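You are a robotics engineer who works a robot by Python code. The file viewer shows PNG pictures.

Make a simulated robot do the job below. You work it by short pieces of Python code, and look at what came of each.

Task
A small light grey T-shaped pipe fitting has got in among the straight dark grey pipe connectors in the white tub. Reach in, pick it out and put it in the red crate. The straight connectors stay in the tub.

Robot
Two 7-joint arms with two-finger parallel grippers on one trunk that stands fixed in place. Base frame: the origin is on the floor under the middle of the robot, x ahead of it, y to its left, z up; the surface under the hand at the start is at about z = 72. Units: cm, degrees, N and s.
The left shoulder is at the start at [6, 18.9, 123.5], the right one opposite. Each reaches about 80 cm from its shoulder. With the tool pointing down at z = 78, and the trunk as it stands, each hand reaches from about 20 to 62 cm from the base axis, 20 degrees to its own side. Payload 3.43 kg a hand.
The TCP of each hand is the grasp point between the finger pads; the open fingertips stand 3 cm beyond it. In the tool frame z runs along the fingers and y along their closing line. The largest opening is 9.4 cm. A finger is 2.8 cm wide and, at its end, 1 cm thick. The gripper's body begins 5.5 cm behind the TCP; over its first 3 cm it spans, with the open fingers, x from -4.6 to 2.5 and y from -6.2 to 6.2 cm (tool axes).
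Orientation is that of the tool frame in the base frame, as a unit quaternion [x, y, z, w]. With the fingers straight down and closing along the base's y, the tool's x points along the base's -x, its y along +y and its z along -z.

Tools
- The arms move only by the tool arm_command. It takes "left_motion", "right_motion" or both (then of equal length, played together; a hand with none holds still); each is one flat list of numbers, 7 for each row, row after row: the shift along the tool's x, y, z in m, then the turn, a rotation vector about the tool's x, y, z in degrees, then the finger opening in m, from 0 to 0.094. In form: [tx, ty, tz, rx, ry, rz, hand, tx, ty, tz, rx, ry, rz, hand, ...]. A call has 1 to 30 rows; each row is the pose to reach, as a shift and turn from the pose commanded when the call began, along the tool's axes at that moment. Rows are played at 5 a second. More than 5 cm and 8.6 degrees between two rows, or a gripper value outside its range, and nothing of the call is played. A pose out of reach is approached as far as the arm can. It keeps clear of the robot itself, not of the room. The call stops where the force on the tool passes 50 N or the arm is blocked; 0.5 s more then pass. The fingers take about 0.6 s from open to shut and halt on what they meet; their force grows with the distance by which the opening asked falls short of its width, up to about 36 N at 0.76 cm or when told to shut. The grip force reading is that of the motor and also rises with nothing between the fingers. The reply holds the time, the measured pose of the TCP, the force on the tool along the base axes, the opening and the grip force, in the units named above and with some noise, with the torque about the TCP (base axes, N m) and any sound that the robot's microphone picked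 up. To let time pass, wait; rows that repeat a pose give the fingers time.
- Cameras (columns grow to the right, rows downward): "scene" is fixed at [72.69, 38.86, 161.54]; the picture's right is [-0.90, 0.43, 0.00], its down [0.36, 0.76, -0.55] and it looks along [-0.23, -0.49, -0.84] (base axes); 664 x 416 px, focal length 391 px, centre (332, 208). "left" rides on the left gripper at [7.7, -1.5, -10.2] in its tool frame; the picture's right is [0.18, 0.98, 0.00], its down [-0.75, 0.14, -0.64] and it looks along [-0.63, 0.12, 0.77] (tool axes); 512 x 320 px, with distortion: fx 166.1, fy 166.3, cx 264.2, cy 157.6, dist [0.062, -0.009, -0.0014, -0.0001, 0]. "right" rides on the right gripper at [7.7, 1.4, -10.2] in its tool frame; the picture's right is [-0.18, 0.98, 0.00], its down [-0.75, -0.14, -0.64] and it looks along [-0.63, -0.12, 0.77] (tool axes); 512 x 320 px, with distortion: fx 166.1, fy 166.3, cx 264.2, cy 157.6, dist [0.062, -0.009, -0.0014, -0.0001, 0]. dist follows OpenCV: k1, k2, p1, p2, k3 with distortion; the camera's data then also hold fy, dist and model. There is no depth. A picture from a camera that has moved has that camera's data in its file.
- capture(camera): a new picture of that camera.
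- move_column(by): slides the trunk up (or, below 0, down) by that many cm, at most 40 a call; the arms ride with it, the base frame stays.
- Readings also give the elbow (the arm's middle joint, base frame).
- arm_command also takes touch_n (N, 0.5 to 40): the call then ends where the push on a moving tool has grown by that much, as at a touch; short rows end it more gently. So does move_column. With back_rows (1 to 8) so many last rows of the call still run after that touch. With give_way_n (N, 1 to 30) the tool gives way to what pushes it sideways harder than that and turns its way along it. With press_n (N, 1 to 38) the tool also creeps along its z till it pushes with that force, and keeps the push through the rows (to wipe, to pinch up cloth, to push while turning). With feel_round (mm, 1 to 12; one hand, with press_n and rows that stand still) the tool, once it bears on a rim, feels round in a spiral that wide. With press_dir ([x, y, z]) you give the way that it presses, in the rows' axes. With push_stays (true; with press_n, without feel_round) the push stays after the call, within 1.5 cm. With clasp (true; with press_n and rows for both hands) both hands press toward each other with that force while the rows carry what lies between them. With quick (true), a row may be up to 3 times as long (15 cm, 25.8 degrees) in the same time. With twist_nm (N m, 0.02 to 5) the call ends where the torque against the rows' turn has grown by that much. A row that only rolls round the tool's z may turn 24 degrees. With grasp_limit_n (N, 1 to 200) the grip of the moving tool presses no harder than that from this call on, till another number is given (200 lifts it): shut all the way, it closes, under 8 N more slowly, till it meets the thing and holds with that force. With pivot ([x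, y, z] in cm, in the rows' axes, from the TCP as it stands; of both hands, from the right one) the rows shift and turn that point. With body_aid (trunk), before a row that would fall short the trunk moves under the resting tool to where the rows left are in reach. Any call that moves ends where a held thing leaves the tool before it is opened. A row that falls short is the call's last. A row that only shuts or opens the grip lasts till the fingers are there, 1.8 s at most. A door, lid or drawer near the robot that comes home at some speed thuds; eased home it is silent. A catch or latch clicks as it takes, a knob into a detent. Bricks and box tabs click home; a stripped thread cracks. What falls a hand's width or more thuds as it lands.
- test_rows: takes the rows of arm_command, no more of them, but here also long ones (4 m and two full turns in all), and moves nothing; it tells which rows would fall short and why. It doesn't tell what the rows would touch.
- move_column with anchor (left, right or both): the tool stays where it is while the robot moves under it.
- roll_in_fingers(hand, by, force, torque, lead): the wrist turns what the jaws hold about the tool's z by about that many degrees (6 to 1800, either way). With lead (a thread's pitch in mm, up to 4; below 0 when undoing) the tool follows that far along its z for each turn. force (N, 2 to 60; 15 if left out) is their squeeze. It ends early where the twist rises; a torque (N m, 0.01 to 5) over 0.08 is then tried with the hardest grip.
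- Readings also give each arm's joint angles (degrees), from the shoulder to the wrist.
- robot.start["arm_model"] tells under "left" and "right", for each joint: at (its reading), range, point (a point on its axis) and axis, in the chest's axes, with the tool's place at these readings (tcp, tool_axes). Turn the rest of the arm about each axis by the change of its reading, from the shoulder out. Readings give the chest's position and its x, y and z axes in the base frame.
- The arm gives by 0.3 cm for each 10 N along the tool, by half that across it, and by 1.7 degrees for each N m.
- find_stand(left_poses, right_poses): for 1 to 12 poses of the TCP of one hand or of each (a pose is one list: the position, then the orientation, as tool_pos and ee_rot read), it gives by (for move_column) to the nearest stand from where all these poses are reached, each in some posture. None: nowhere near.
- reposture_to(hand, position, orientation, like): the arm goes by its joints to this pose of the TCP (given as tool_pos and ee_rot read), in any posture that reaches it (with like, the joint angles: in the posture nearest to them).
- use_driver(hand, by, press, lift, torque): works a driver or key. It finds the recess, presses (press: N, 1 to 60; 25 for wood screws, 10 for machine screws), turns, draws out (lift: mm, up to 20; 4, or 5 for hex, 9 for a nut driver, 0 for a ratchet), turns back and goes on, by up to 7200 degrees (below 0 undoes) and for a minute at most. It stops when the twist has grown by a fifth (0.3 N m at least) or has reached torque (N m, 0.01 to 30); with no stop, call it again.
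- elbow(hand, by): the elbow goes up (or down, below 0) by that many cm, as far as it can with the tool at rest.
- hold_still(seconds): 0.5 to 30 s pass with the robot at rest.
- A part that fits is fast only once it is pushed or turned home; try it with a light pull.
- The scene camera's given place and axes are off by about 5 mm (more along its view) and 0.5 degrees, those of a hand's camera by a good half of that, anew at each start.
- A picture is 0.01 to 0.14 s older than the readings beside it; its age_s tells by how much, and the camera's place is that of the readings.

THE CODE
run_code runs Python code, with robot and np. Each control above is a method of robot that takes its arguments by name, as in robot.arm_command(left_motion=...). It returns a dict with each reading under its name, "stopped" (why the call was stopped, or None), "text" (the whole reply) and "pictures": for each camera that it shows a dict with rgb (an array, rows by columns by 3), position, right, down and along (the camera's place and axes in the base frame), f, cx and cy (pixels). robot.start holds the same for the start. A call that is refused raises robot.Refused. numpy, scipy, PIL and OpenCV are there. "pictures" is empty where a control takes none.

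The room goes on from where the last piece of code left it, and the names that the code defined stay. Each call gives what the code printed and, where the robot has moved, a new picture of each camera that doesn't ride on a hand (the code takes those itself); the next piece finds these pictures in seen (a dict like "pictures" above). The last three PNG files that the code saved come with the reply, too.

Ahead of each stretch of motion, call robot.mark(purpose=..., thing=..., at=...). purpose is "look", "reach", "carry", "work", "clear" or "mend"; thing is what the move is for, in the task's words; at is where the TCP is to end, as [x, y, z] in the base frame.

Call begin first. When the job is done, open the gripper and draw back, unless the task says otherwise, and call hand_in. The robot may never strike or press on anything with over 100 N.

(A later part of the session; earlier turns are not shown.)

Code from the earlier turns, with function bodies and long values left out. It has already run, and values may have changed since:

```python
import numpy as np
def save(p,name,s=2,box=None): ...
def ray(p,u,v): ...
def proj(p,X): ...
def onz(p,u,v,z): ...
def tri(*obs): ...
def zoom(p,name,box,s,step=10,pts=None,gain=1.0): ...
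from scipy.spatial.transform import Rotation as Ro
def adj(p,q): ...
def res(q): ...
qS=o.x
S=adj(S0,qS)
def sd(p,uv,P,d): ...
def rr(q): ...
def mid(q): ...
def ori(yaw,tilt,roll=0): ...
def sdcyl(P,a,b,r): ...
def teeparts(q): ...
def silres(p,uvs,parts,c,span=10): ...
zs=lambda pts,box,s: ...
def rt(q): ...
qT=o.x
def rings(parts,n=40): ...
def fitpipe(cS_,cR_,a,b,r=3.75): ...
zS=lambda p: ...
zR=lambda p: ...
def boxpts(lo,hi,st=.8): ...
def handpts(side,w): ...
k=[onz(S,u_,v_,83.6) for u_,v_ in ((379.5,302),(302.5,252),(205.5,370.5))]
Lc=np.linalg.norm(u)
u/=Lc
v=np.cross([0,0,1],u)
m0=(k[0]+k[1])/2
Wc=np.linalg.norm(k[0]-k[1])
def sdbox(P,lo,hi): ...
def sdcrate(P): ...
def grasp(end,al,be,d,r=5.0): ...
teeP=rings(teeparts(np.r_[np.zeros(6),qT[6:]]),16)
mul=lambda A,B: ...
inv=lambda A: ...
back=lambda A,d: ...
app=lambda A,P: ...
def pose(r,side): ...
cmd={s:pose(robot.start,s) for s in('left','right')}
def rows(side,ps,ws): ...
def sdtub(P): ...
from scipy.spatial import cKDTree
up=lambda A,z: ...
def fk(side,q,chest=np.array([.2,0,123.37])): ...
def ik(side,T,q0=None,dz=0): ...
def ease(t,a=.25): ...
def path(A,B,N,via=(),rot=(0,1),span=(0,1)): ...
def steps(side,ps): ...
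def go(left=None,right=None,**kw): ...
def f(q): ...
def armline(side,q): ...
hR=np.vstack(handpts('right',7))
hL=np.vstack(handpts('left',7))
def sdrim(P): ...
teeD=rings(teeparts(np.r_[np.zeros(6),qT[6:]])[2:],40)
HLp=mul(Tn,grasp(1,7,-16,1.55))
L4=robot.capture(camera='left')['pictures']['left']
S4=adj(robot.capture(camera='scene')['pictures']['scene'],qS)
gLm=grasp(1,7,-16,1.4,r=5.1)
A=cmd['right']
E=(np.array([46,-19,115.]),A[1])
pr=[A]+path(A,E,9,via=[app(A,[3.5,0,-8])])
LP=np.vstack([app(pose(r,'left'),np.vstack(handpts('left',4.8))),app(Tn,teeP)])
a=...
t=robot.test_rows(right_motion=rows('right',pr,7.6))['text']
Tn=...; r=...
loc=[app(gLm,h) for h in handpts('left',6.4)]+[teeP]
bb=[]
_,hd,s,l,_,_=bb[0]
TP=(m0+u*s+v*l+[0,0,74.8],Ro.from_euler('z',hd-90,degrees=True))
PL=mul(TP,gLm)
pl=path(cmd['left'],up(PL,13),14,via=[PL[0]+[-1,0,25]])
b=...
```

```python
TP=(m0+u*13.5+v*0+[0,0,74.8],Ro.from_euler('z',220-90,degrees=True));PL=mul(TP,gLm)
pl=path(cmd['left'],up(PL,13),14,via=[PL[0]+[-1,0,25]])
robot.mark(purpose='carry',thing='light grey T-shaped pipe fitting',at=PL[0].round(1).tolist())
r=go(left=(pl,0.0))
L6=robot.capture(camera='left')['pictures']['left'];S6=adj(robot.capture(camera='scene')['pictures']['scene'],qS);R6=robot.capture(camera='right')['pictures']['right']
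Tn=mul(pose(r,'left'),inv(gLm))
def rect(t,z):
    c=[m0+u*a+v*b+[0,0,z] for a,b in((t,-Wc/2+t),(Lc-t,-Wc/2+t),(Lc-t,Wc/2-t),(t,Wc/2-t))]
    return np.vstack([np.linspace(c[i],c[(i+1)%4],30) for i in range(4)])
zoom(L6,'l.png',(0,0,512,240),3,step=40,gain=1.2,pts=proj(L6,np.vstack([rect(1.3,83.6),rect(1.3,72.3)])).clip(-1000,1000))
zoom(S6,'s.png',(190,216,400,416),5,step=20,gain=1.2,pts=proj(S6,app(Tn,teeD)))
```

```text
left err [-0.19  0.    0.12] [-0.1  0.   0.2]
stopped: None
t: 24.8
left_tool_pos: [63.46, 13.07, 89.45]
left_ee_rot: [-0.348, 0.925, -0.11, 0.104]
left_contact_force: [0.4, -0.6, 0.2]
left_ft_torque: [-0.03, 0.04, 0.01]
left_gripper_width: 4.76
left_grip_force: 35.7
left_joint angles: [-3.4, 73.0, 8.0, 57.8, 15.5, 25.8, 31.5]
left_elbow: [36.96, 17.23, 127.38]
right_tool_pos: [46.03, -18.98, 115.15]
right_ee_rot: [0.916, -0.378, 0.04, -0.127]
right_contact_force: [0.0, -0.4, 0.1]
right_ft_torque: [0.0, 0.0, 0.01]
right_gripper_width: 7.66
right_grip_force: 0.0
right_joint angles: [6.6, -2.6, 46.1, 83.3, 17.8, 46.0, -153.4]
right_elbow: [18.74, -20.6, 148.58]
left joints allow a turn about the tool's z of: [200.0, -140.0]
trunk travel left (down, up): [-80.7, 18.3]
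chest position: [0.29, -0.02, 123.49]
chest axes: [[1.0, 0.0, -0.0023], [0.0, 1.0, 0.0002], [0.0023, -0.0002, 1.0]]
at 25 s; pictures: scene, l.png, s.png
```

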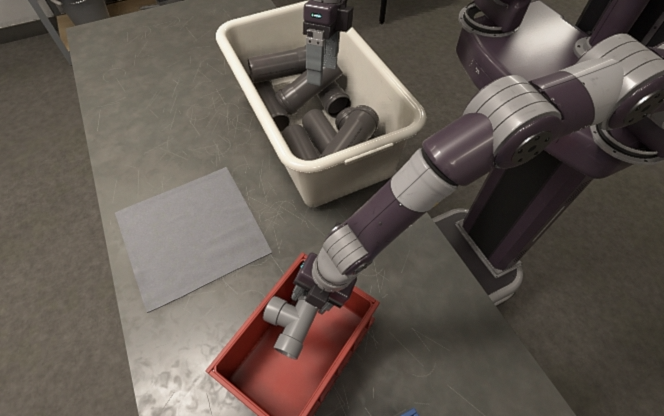

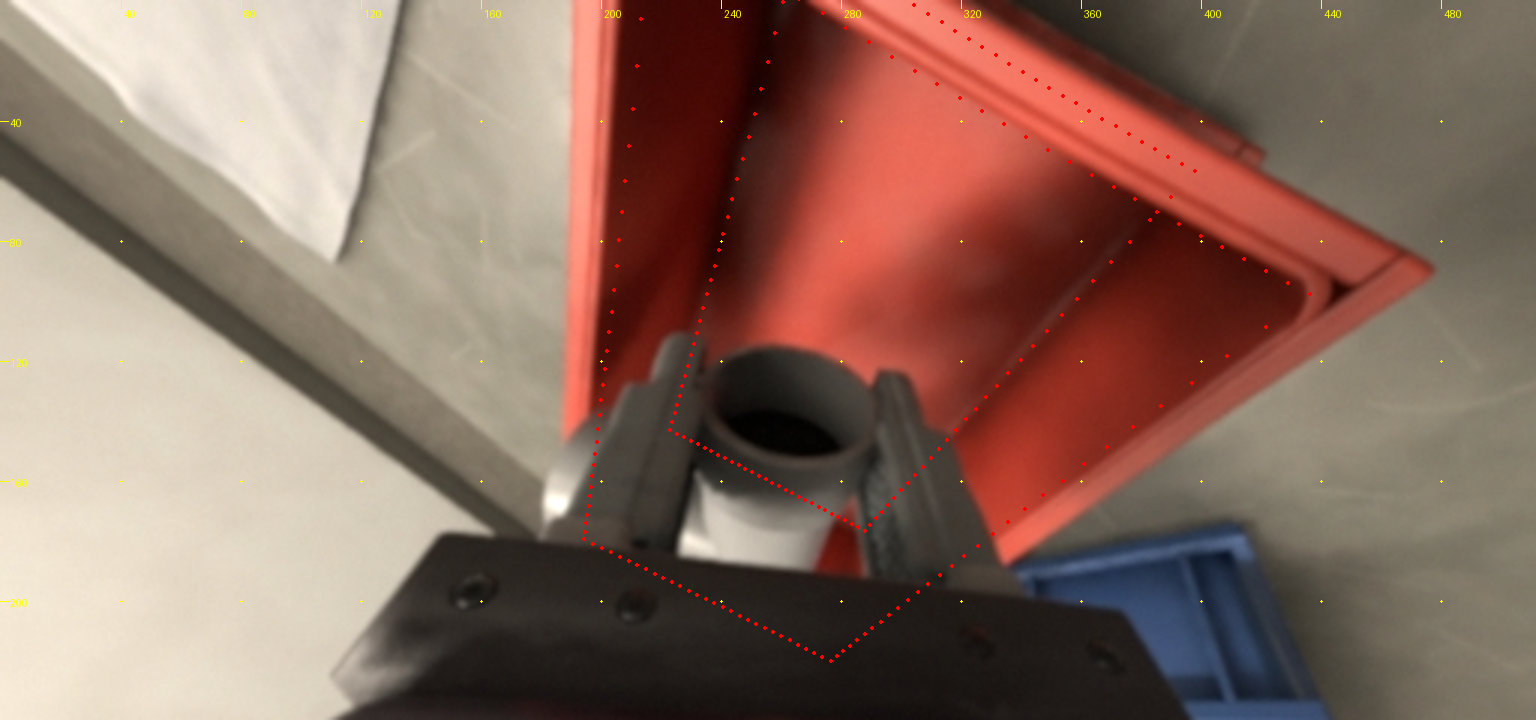

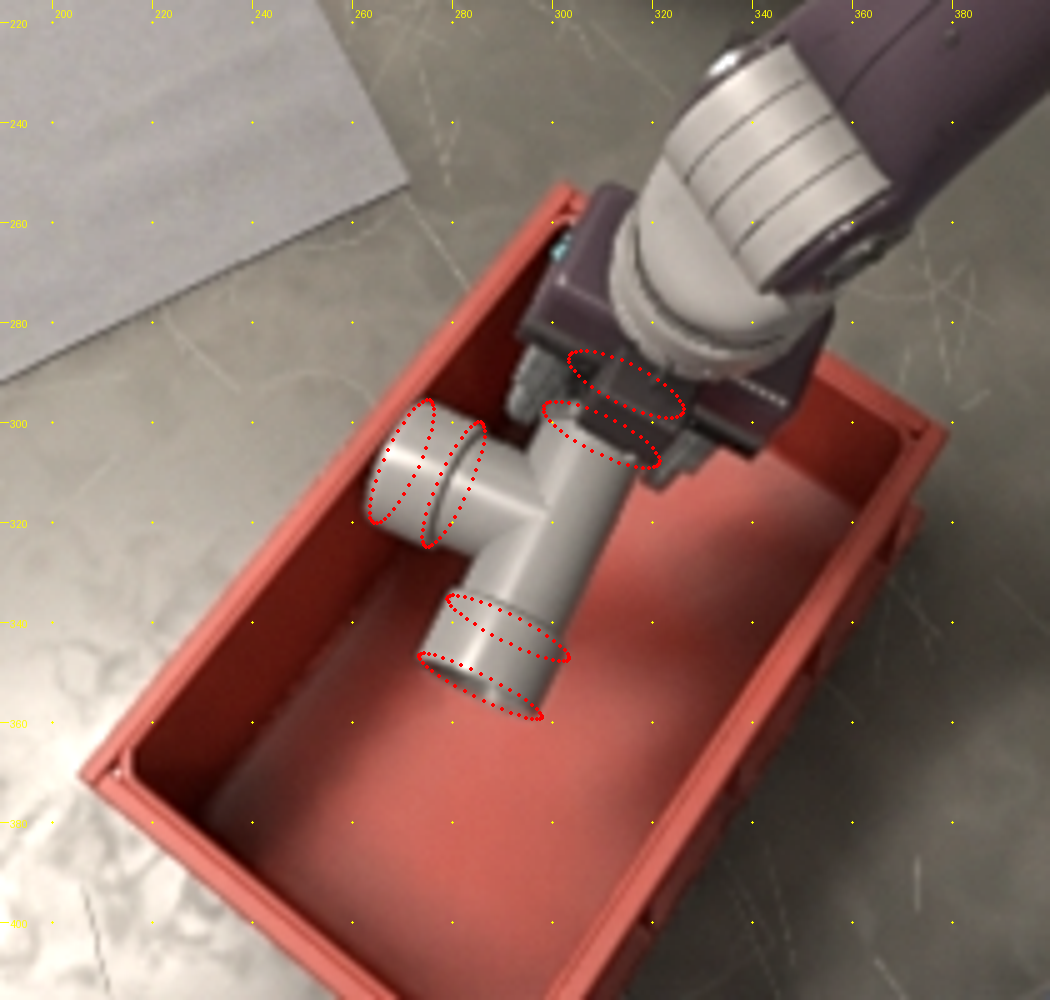

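```python
print('right hand to rim',sdrim(app(up(pose(r,'right'),-11),hR)).min())
robot.mark(purpose='carry',thing='light grey T-shaped pipe fitting',at=PL[0].round(1).tolist())
r=robot.move_column(by=-11,touch_n=7);print(r['stopped']);print(r['text'])
if not r['stopped']:
    for s_ in cmd:cmd[s_]=up(cmd[s_],-11)
    r=go(left=([up(cmd['left'],-z) for z in np.cumsum([.4,.4,.4,.3,.25,.2,.2,.2,.2,.2,.2,.2])],0.0),touch_n=3)
L7=robot.capture(camera='left')['pictures']['left'];S7=adj(robot.capture(camera='scene')['pictures']['scene'],qS)
Tn=mul(pose(r,'left'),inv(gLm));print(Tn[0])
save(L7,'l.png',2)
zoom(S7,'s.png',(190,216,400,416),5,step=20,gain=1.2,pts=proj(S7,app(Tn,teeD)))
```

```text
right hand to rim 5.500733346303507
None
t: 32.3
left_tool_pos: [63.52, 13.09, 78.51]
left_ee_rot: [-0.347, 0.926, -0.11, 0.103]
left_contact_force: [0.1, -0.6, -0.5]
left_ft_torque: [-0.04, 0.04, -0.03]
left_gripper_width: 4.76
left_grip_force: 35.6
left_joint angles: [-3.4, 73.9, 7.1, 57.8, 15.5, 25.8, 31.4]
left_elbow: [37.27, 17.1, 116.38]
right_tool_pos: [46.02, -18.9, 104.31]
right_ee_rot: [0.916, -0.378, 0.04, -0.127]
right_contact_force: [-0.1, 0.0, -0.6]
right_ft_torque: [-0.03, 0.01, -0.03]
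right_gripper_width: 7.66
right_grip_force: 0.1
right_joint angles: [6.6, -2.6, 47.0, 82.6, 17.9, 45.7, -153.5]
right_elbow: [18.72, -20.34, 137.78]
trunk travel left (down, up): [-69.7, 29.3]
chest position: [0.27, -0.06, 112.7]
chest axes: [[1.0, 0.0, -0.0023], [0.0, 1.0, 0.0002], [0.0023, -0.0002, 1.0]]
left err [-0.11 -0.03  1.16] [-0.1  0.1  0.1]
stopped: stopped in row 9 (left hand): the force on the tool changed by as much as was asked; the commanded pose now lies on the row's line, as far along as the tool got
t: 34.6
left_tool_pos: [63.54, 13.04, 76.34]
left_ee_rot: [-0.347, 0.926, -0.11, 0.103]
left_contact_force: [-0.6, -0.2, 0.2]
left_ft_torque: [0.0, 0.04, 0.01]
left_gripper_width: 4.76
left_grip_force: 34.8
left_joint angles: [-3.4, 77.5, 6.8, 54.8, 15.7, 25.5, 31.2]
left_elbow: [37.7, 17.1, 114.17]
right_tool_pos: [45.88, -18.97, 104.16]
right_ee_rot: [0.916, -0.378, 0.041, -0.126]
right_contact_force: [-0.1, 0.9, -0.7]
right_ft_torque: [0.02, -0.01, -0.03]
right_gripper_width: 7.66
right_grip_force: 0.0
right_joint angles: [6.6, -2.9, 47.1, 82.8, 17.9, 45.7, -153.5]
right_elbow: [18.78, -20.44, 137.63]
left joints allow a turn about the tool's z of: [200.0, -140.0]
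trunk travel left (down, up): [-70.0, 29.0]
chest position: [0.24, -0.07, 112.7]
chest axes: [[1.0, -0.0001, -0.0021], [0.0001, 1.0, 0.0003], [0.0021, -0.0003, 1.0]]
stopped in row 9 (left hand): the force on the tool changed by as much as was asked; the commanded pose now lies on the row's line, as far along as the tool got
[67.86936091 16.11216308 74.79813236]
at 35 s; pictures: scene, l.png, s.png
```

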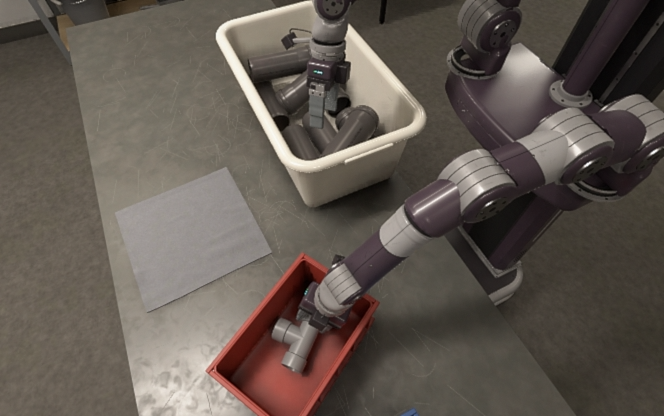

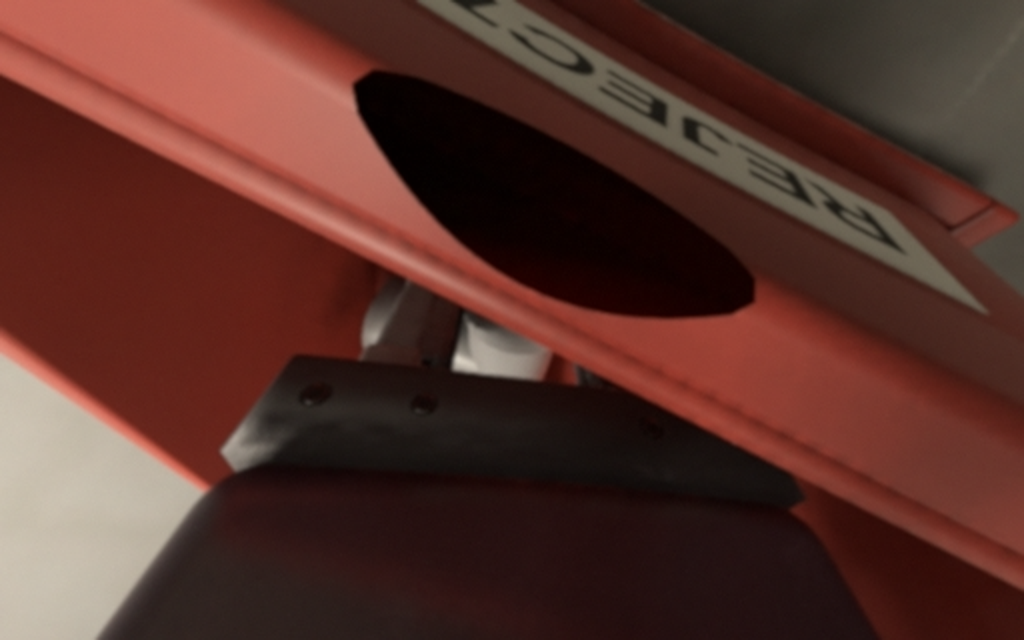

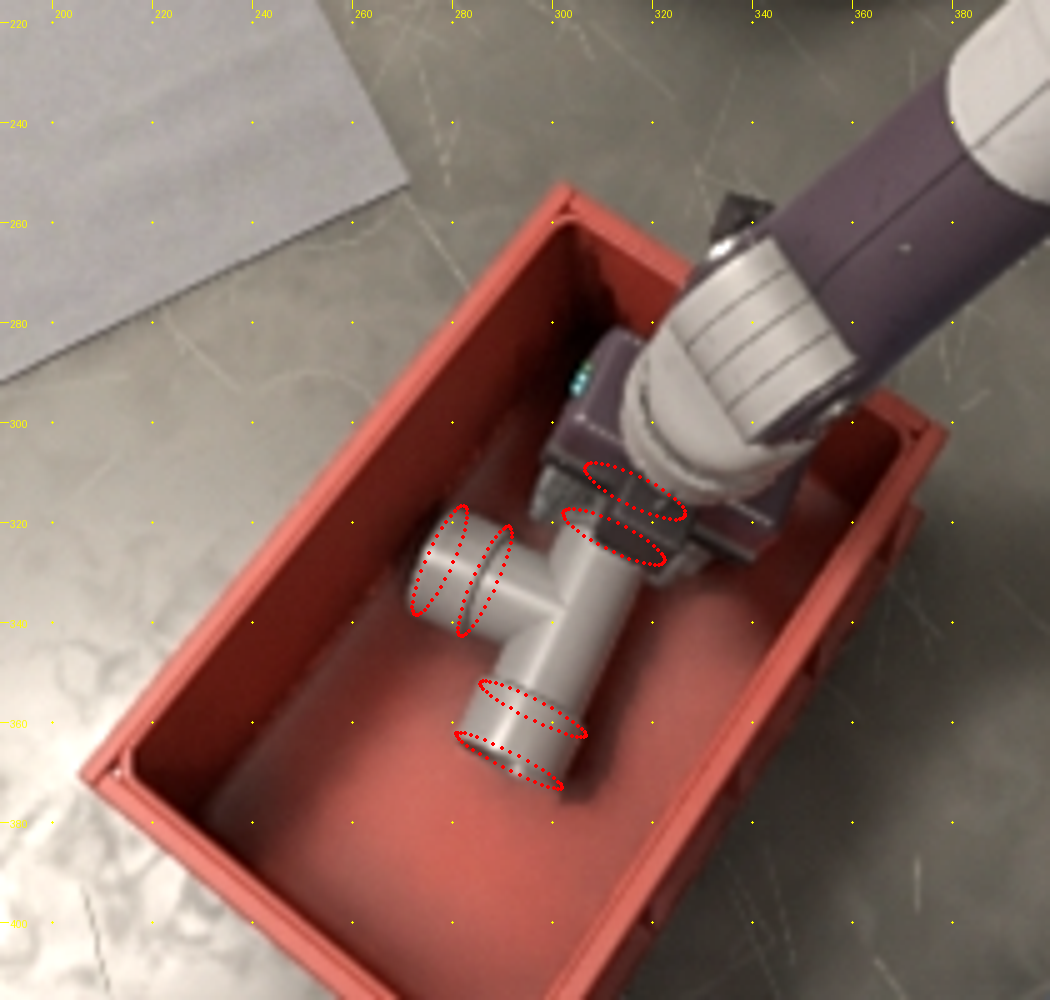

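```python
A=up(cmd['left'],.25);E=(np.array([54,14,99.]),A[1])
pl=[A,A,A]+path(A,E,11,via=[A[0]+[-1.2,0,17]]);wl=[5.2]+[6.6]*13
tp=app(Tn,rings(teeparts(np.r_[np.zeros(6),qT[6:]]),60));cs=[]
for p,w in zip(pl,wl):
    H=app(p,np.vstack(handpts('left',w)));cs.append((round(sdcrate(H),1),round(cKDTree(tp).query(H)[0].min(),1)))
print(np.array(cs).T,steps('left',pl))
t=robot.test_rows(left_motion=rows('left',pl,wl))['text'];print(t)
if 'every row' in t and min(c[0] for c in cs)>=.9:
    robot.mark(purpose='clear',thing='light grey T-shaped pipe fitting',at=E[0].tolist())
    r=go(left=(pl,wl))
    L8=robot.capture(camera='left')['pictures']['left'];S8=robot.capture(camera='scene')['pictures']['scene']
    save(L8,'l.png',2);save(S8,'s.png',2)
```

```text
[[ 1.2  1.2  1.2  1.4  1.8  3.   3.1  3.1  4.4  6.4  8.4 10.  10.8 11.1]
 [ 0.2  0.8  0.8  0.7  0.6  2.8  6.   9.1 12.  14.7 17.1 19.1 20.2 20.6]] (np.float64(3.48), np.float64(0.0))
every row is in reach
left err [-0.01  0.09  0.05] [-0.1 -0.  -0. ]
stopped: None
t: 37.7
left_tool_pos: [53.99, 14.09, 99.05]
left_ee_rot: [-0.347, 0.926, -0.111, 0.103]
left_contact_force: [-0.2, -0.3, -0.1]
left_ft_torque: [0.04, 0.0, 0.01]
left_gripper_width: 6.56
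left_grip_force: 0.0
left_joint angles: [-2.9, 29.8, 12.5, 94.1, 14.6, 28.1, 32.0]
left_elbow: [27.13, 17.79, 135.89]
right_tool_pos: [45.89, -18.95, 104.16]
right_ee_rot: [0.916, -0.378, 0.04, -0.127]
right_contact_force: [-0.2, 0.3, -0.1]
right_ft_torque: [0.02, 0.0, 0.0]
right_gripper_width: 7.66
right_grip_force: 0.1
right_joint angles: [6.6, -2.7, 47.0, 82.7, 17.9, 45.7, -153.5]
right_elbow: [18.78, -20.44, 137.63]
left joints allow a turn about the tool's z of: [200.0, -140.0]
trunk travel left (down, up): [-70.0, 29.0]
chest position: [0.2, -0.01, 112.73]
chest axes: [[1.0, 0.0, -0.0017], [0.0, 1.0, 0.0002], [0.0017, -0.0002, 1.0]]
at 38 s; pictures: scene, l.png, s.png
```

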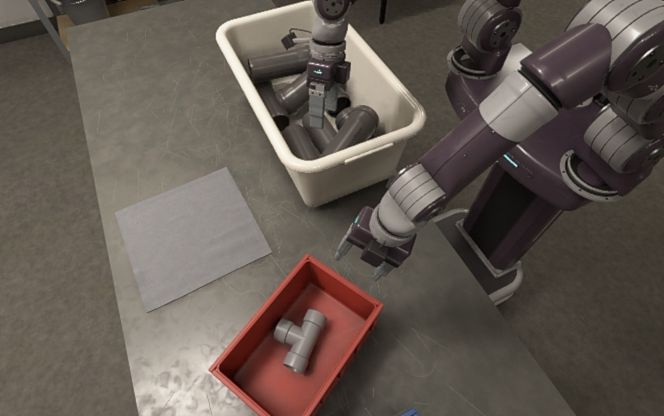

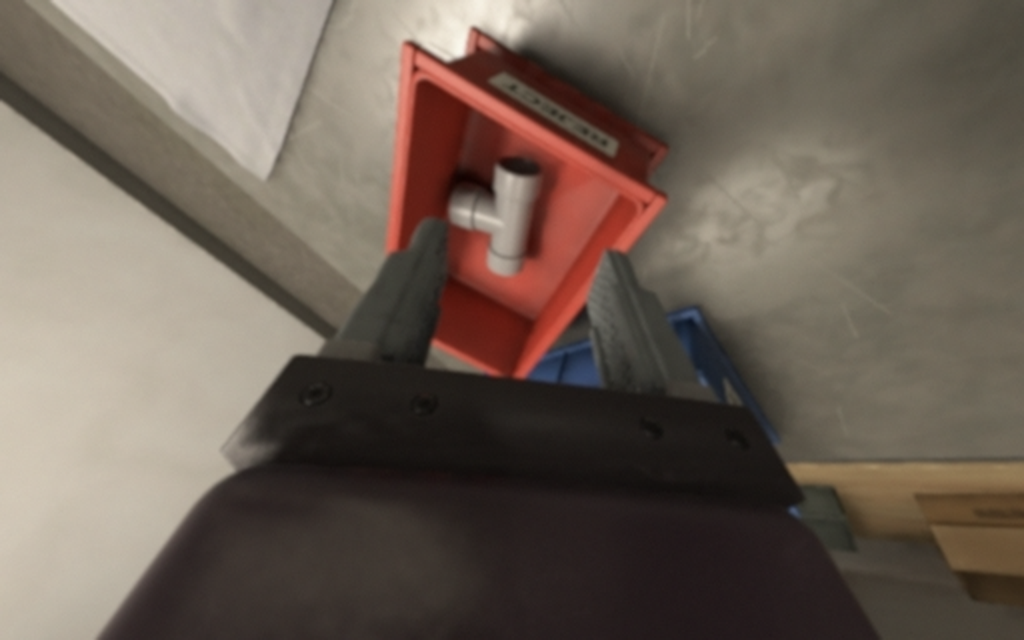

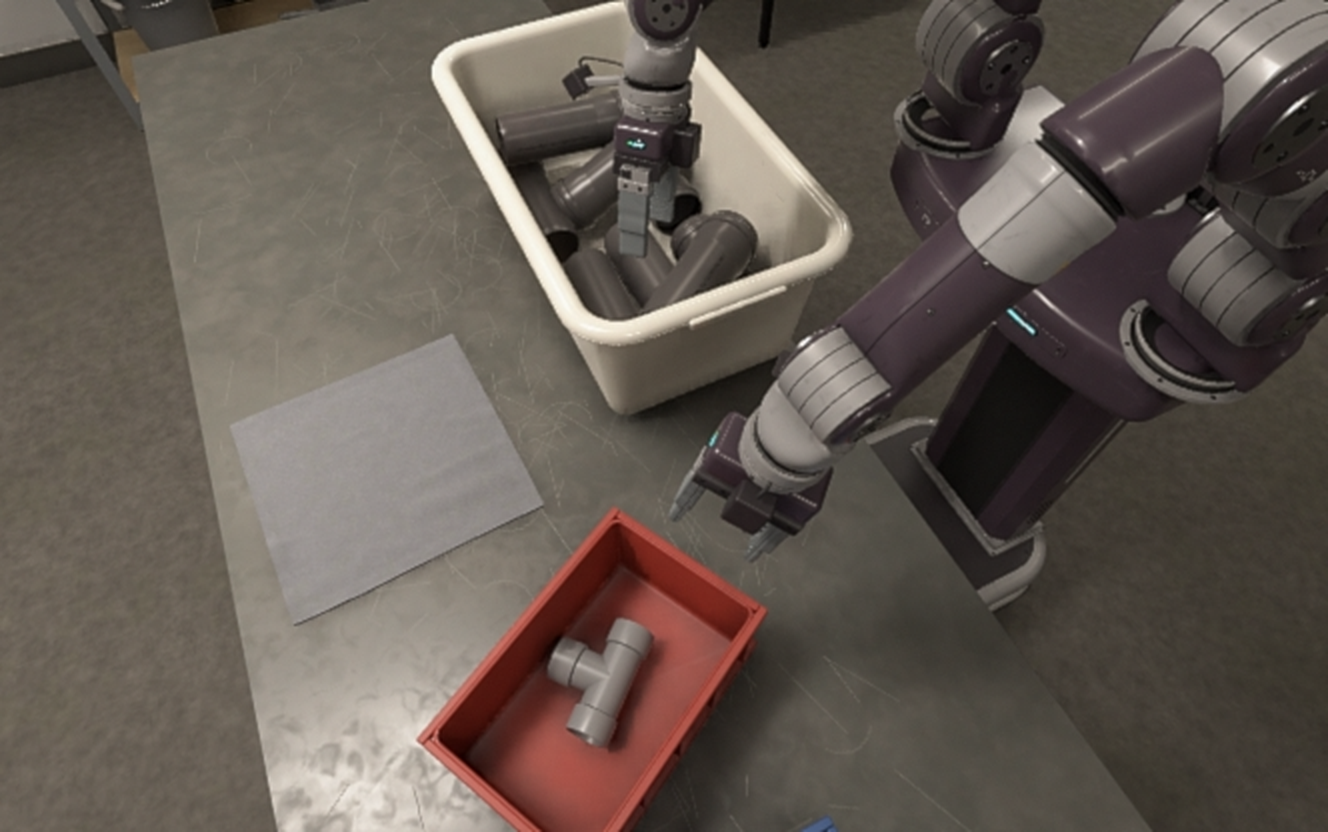

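```python
k2=[onz(S,u_,v_,83.6) for u_,v_ in ((383.5,305),(307.5,254),(208.5,370))]
print((np.array(k2)-np.array(k)).round(1));d=k2[2]-k2[1];print(np.degrees(np.arctan2(d[1],d[0]))-29.09)
save(robot.capture(camera='right')['pictures']['right'],'r.png',2)
```

```text
[[-0.4  0.9  0. ]
 [-0.8  0.9  0. ]
 [-0.5  0.2  0. ]]
-1.5436341778169478
at 38 s; pictures: r.png
```

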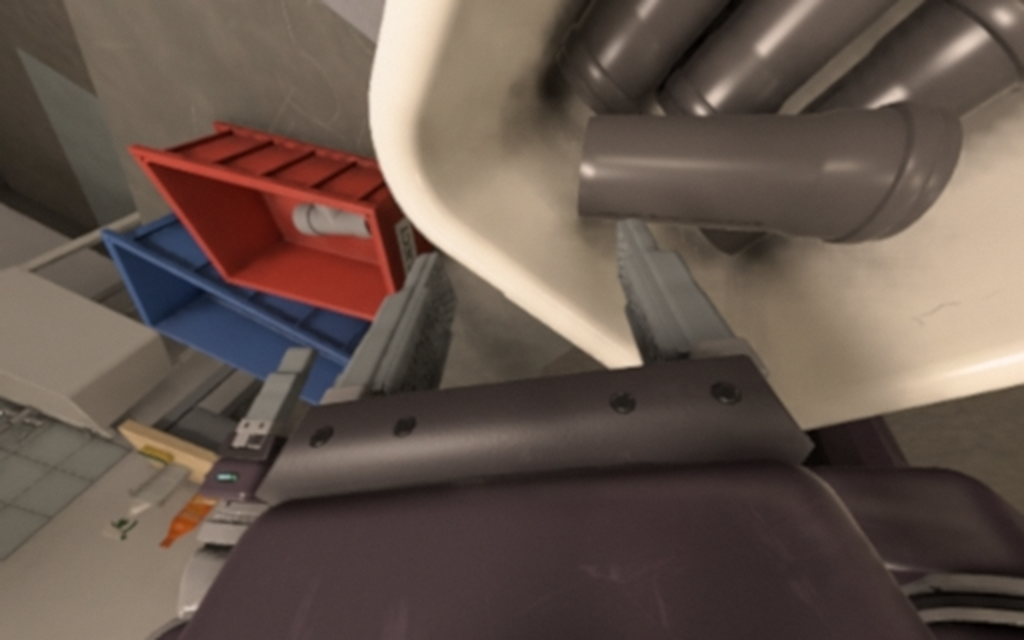

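Request:
hand_in()

```text
Handed in.
```

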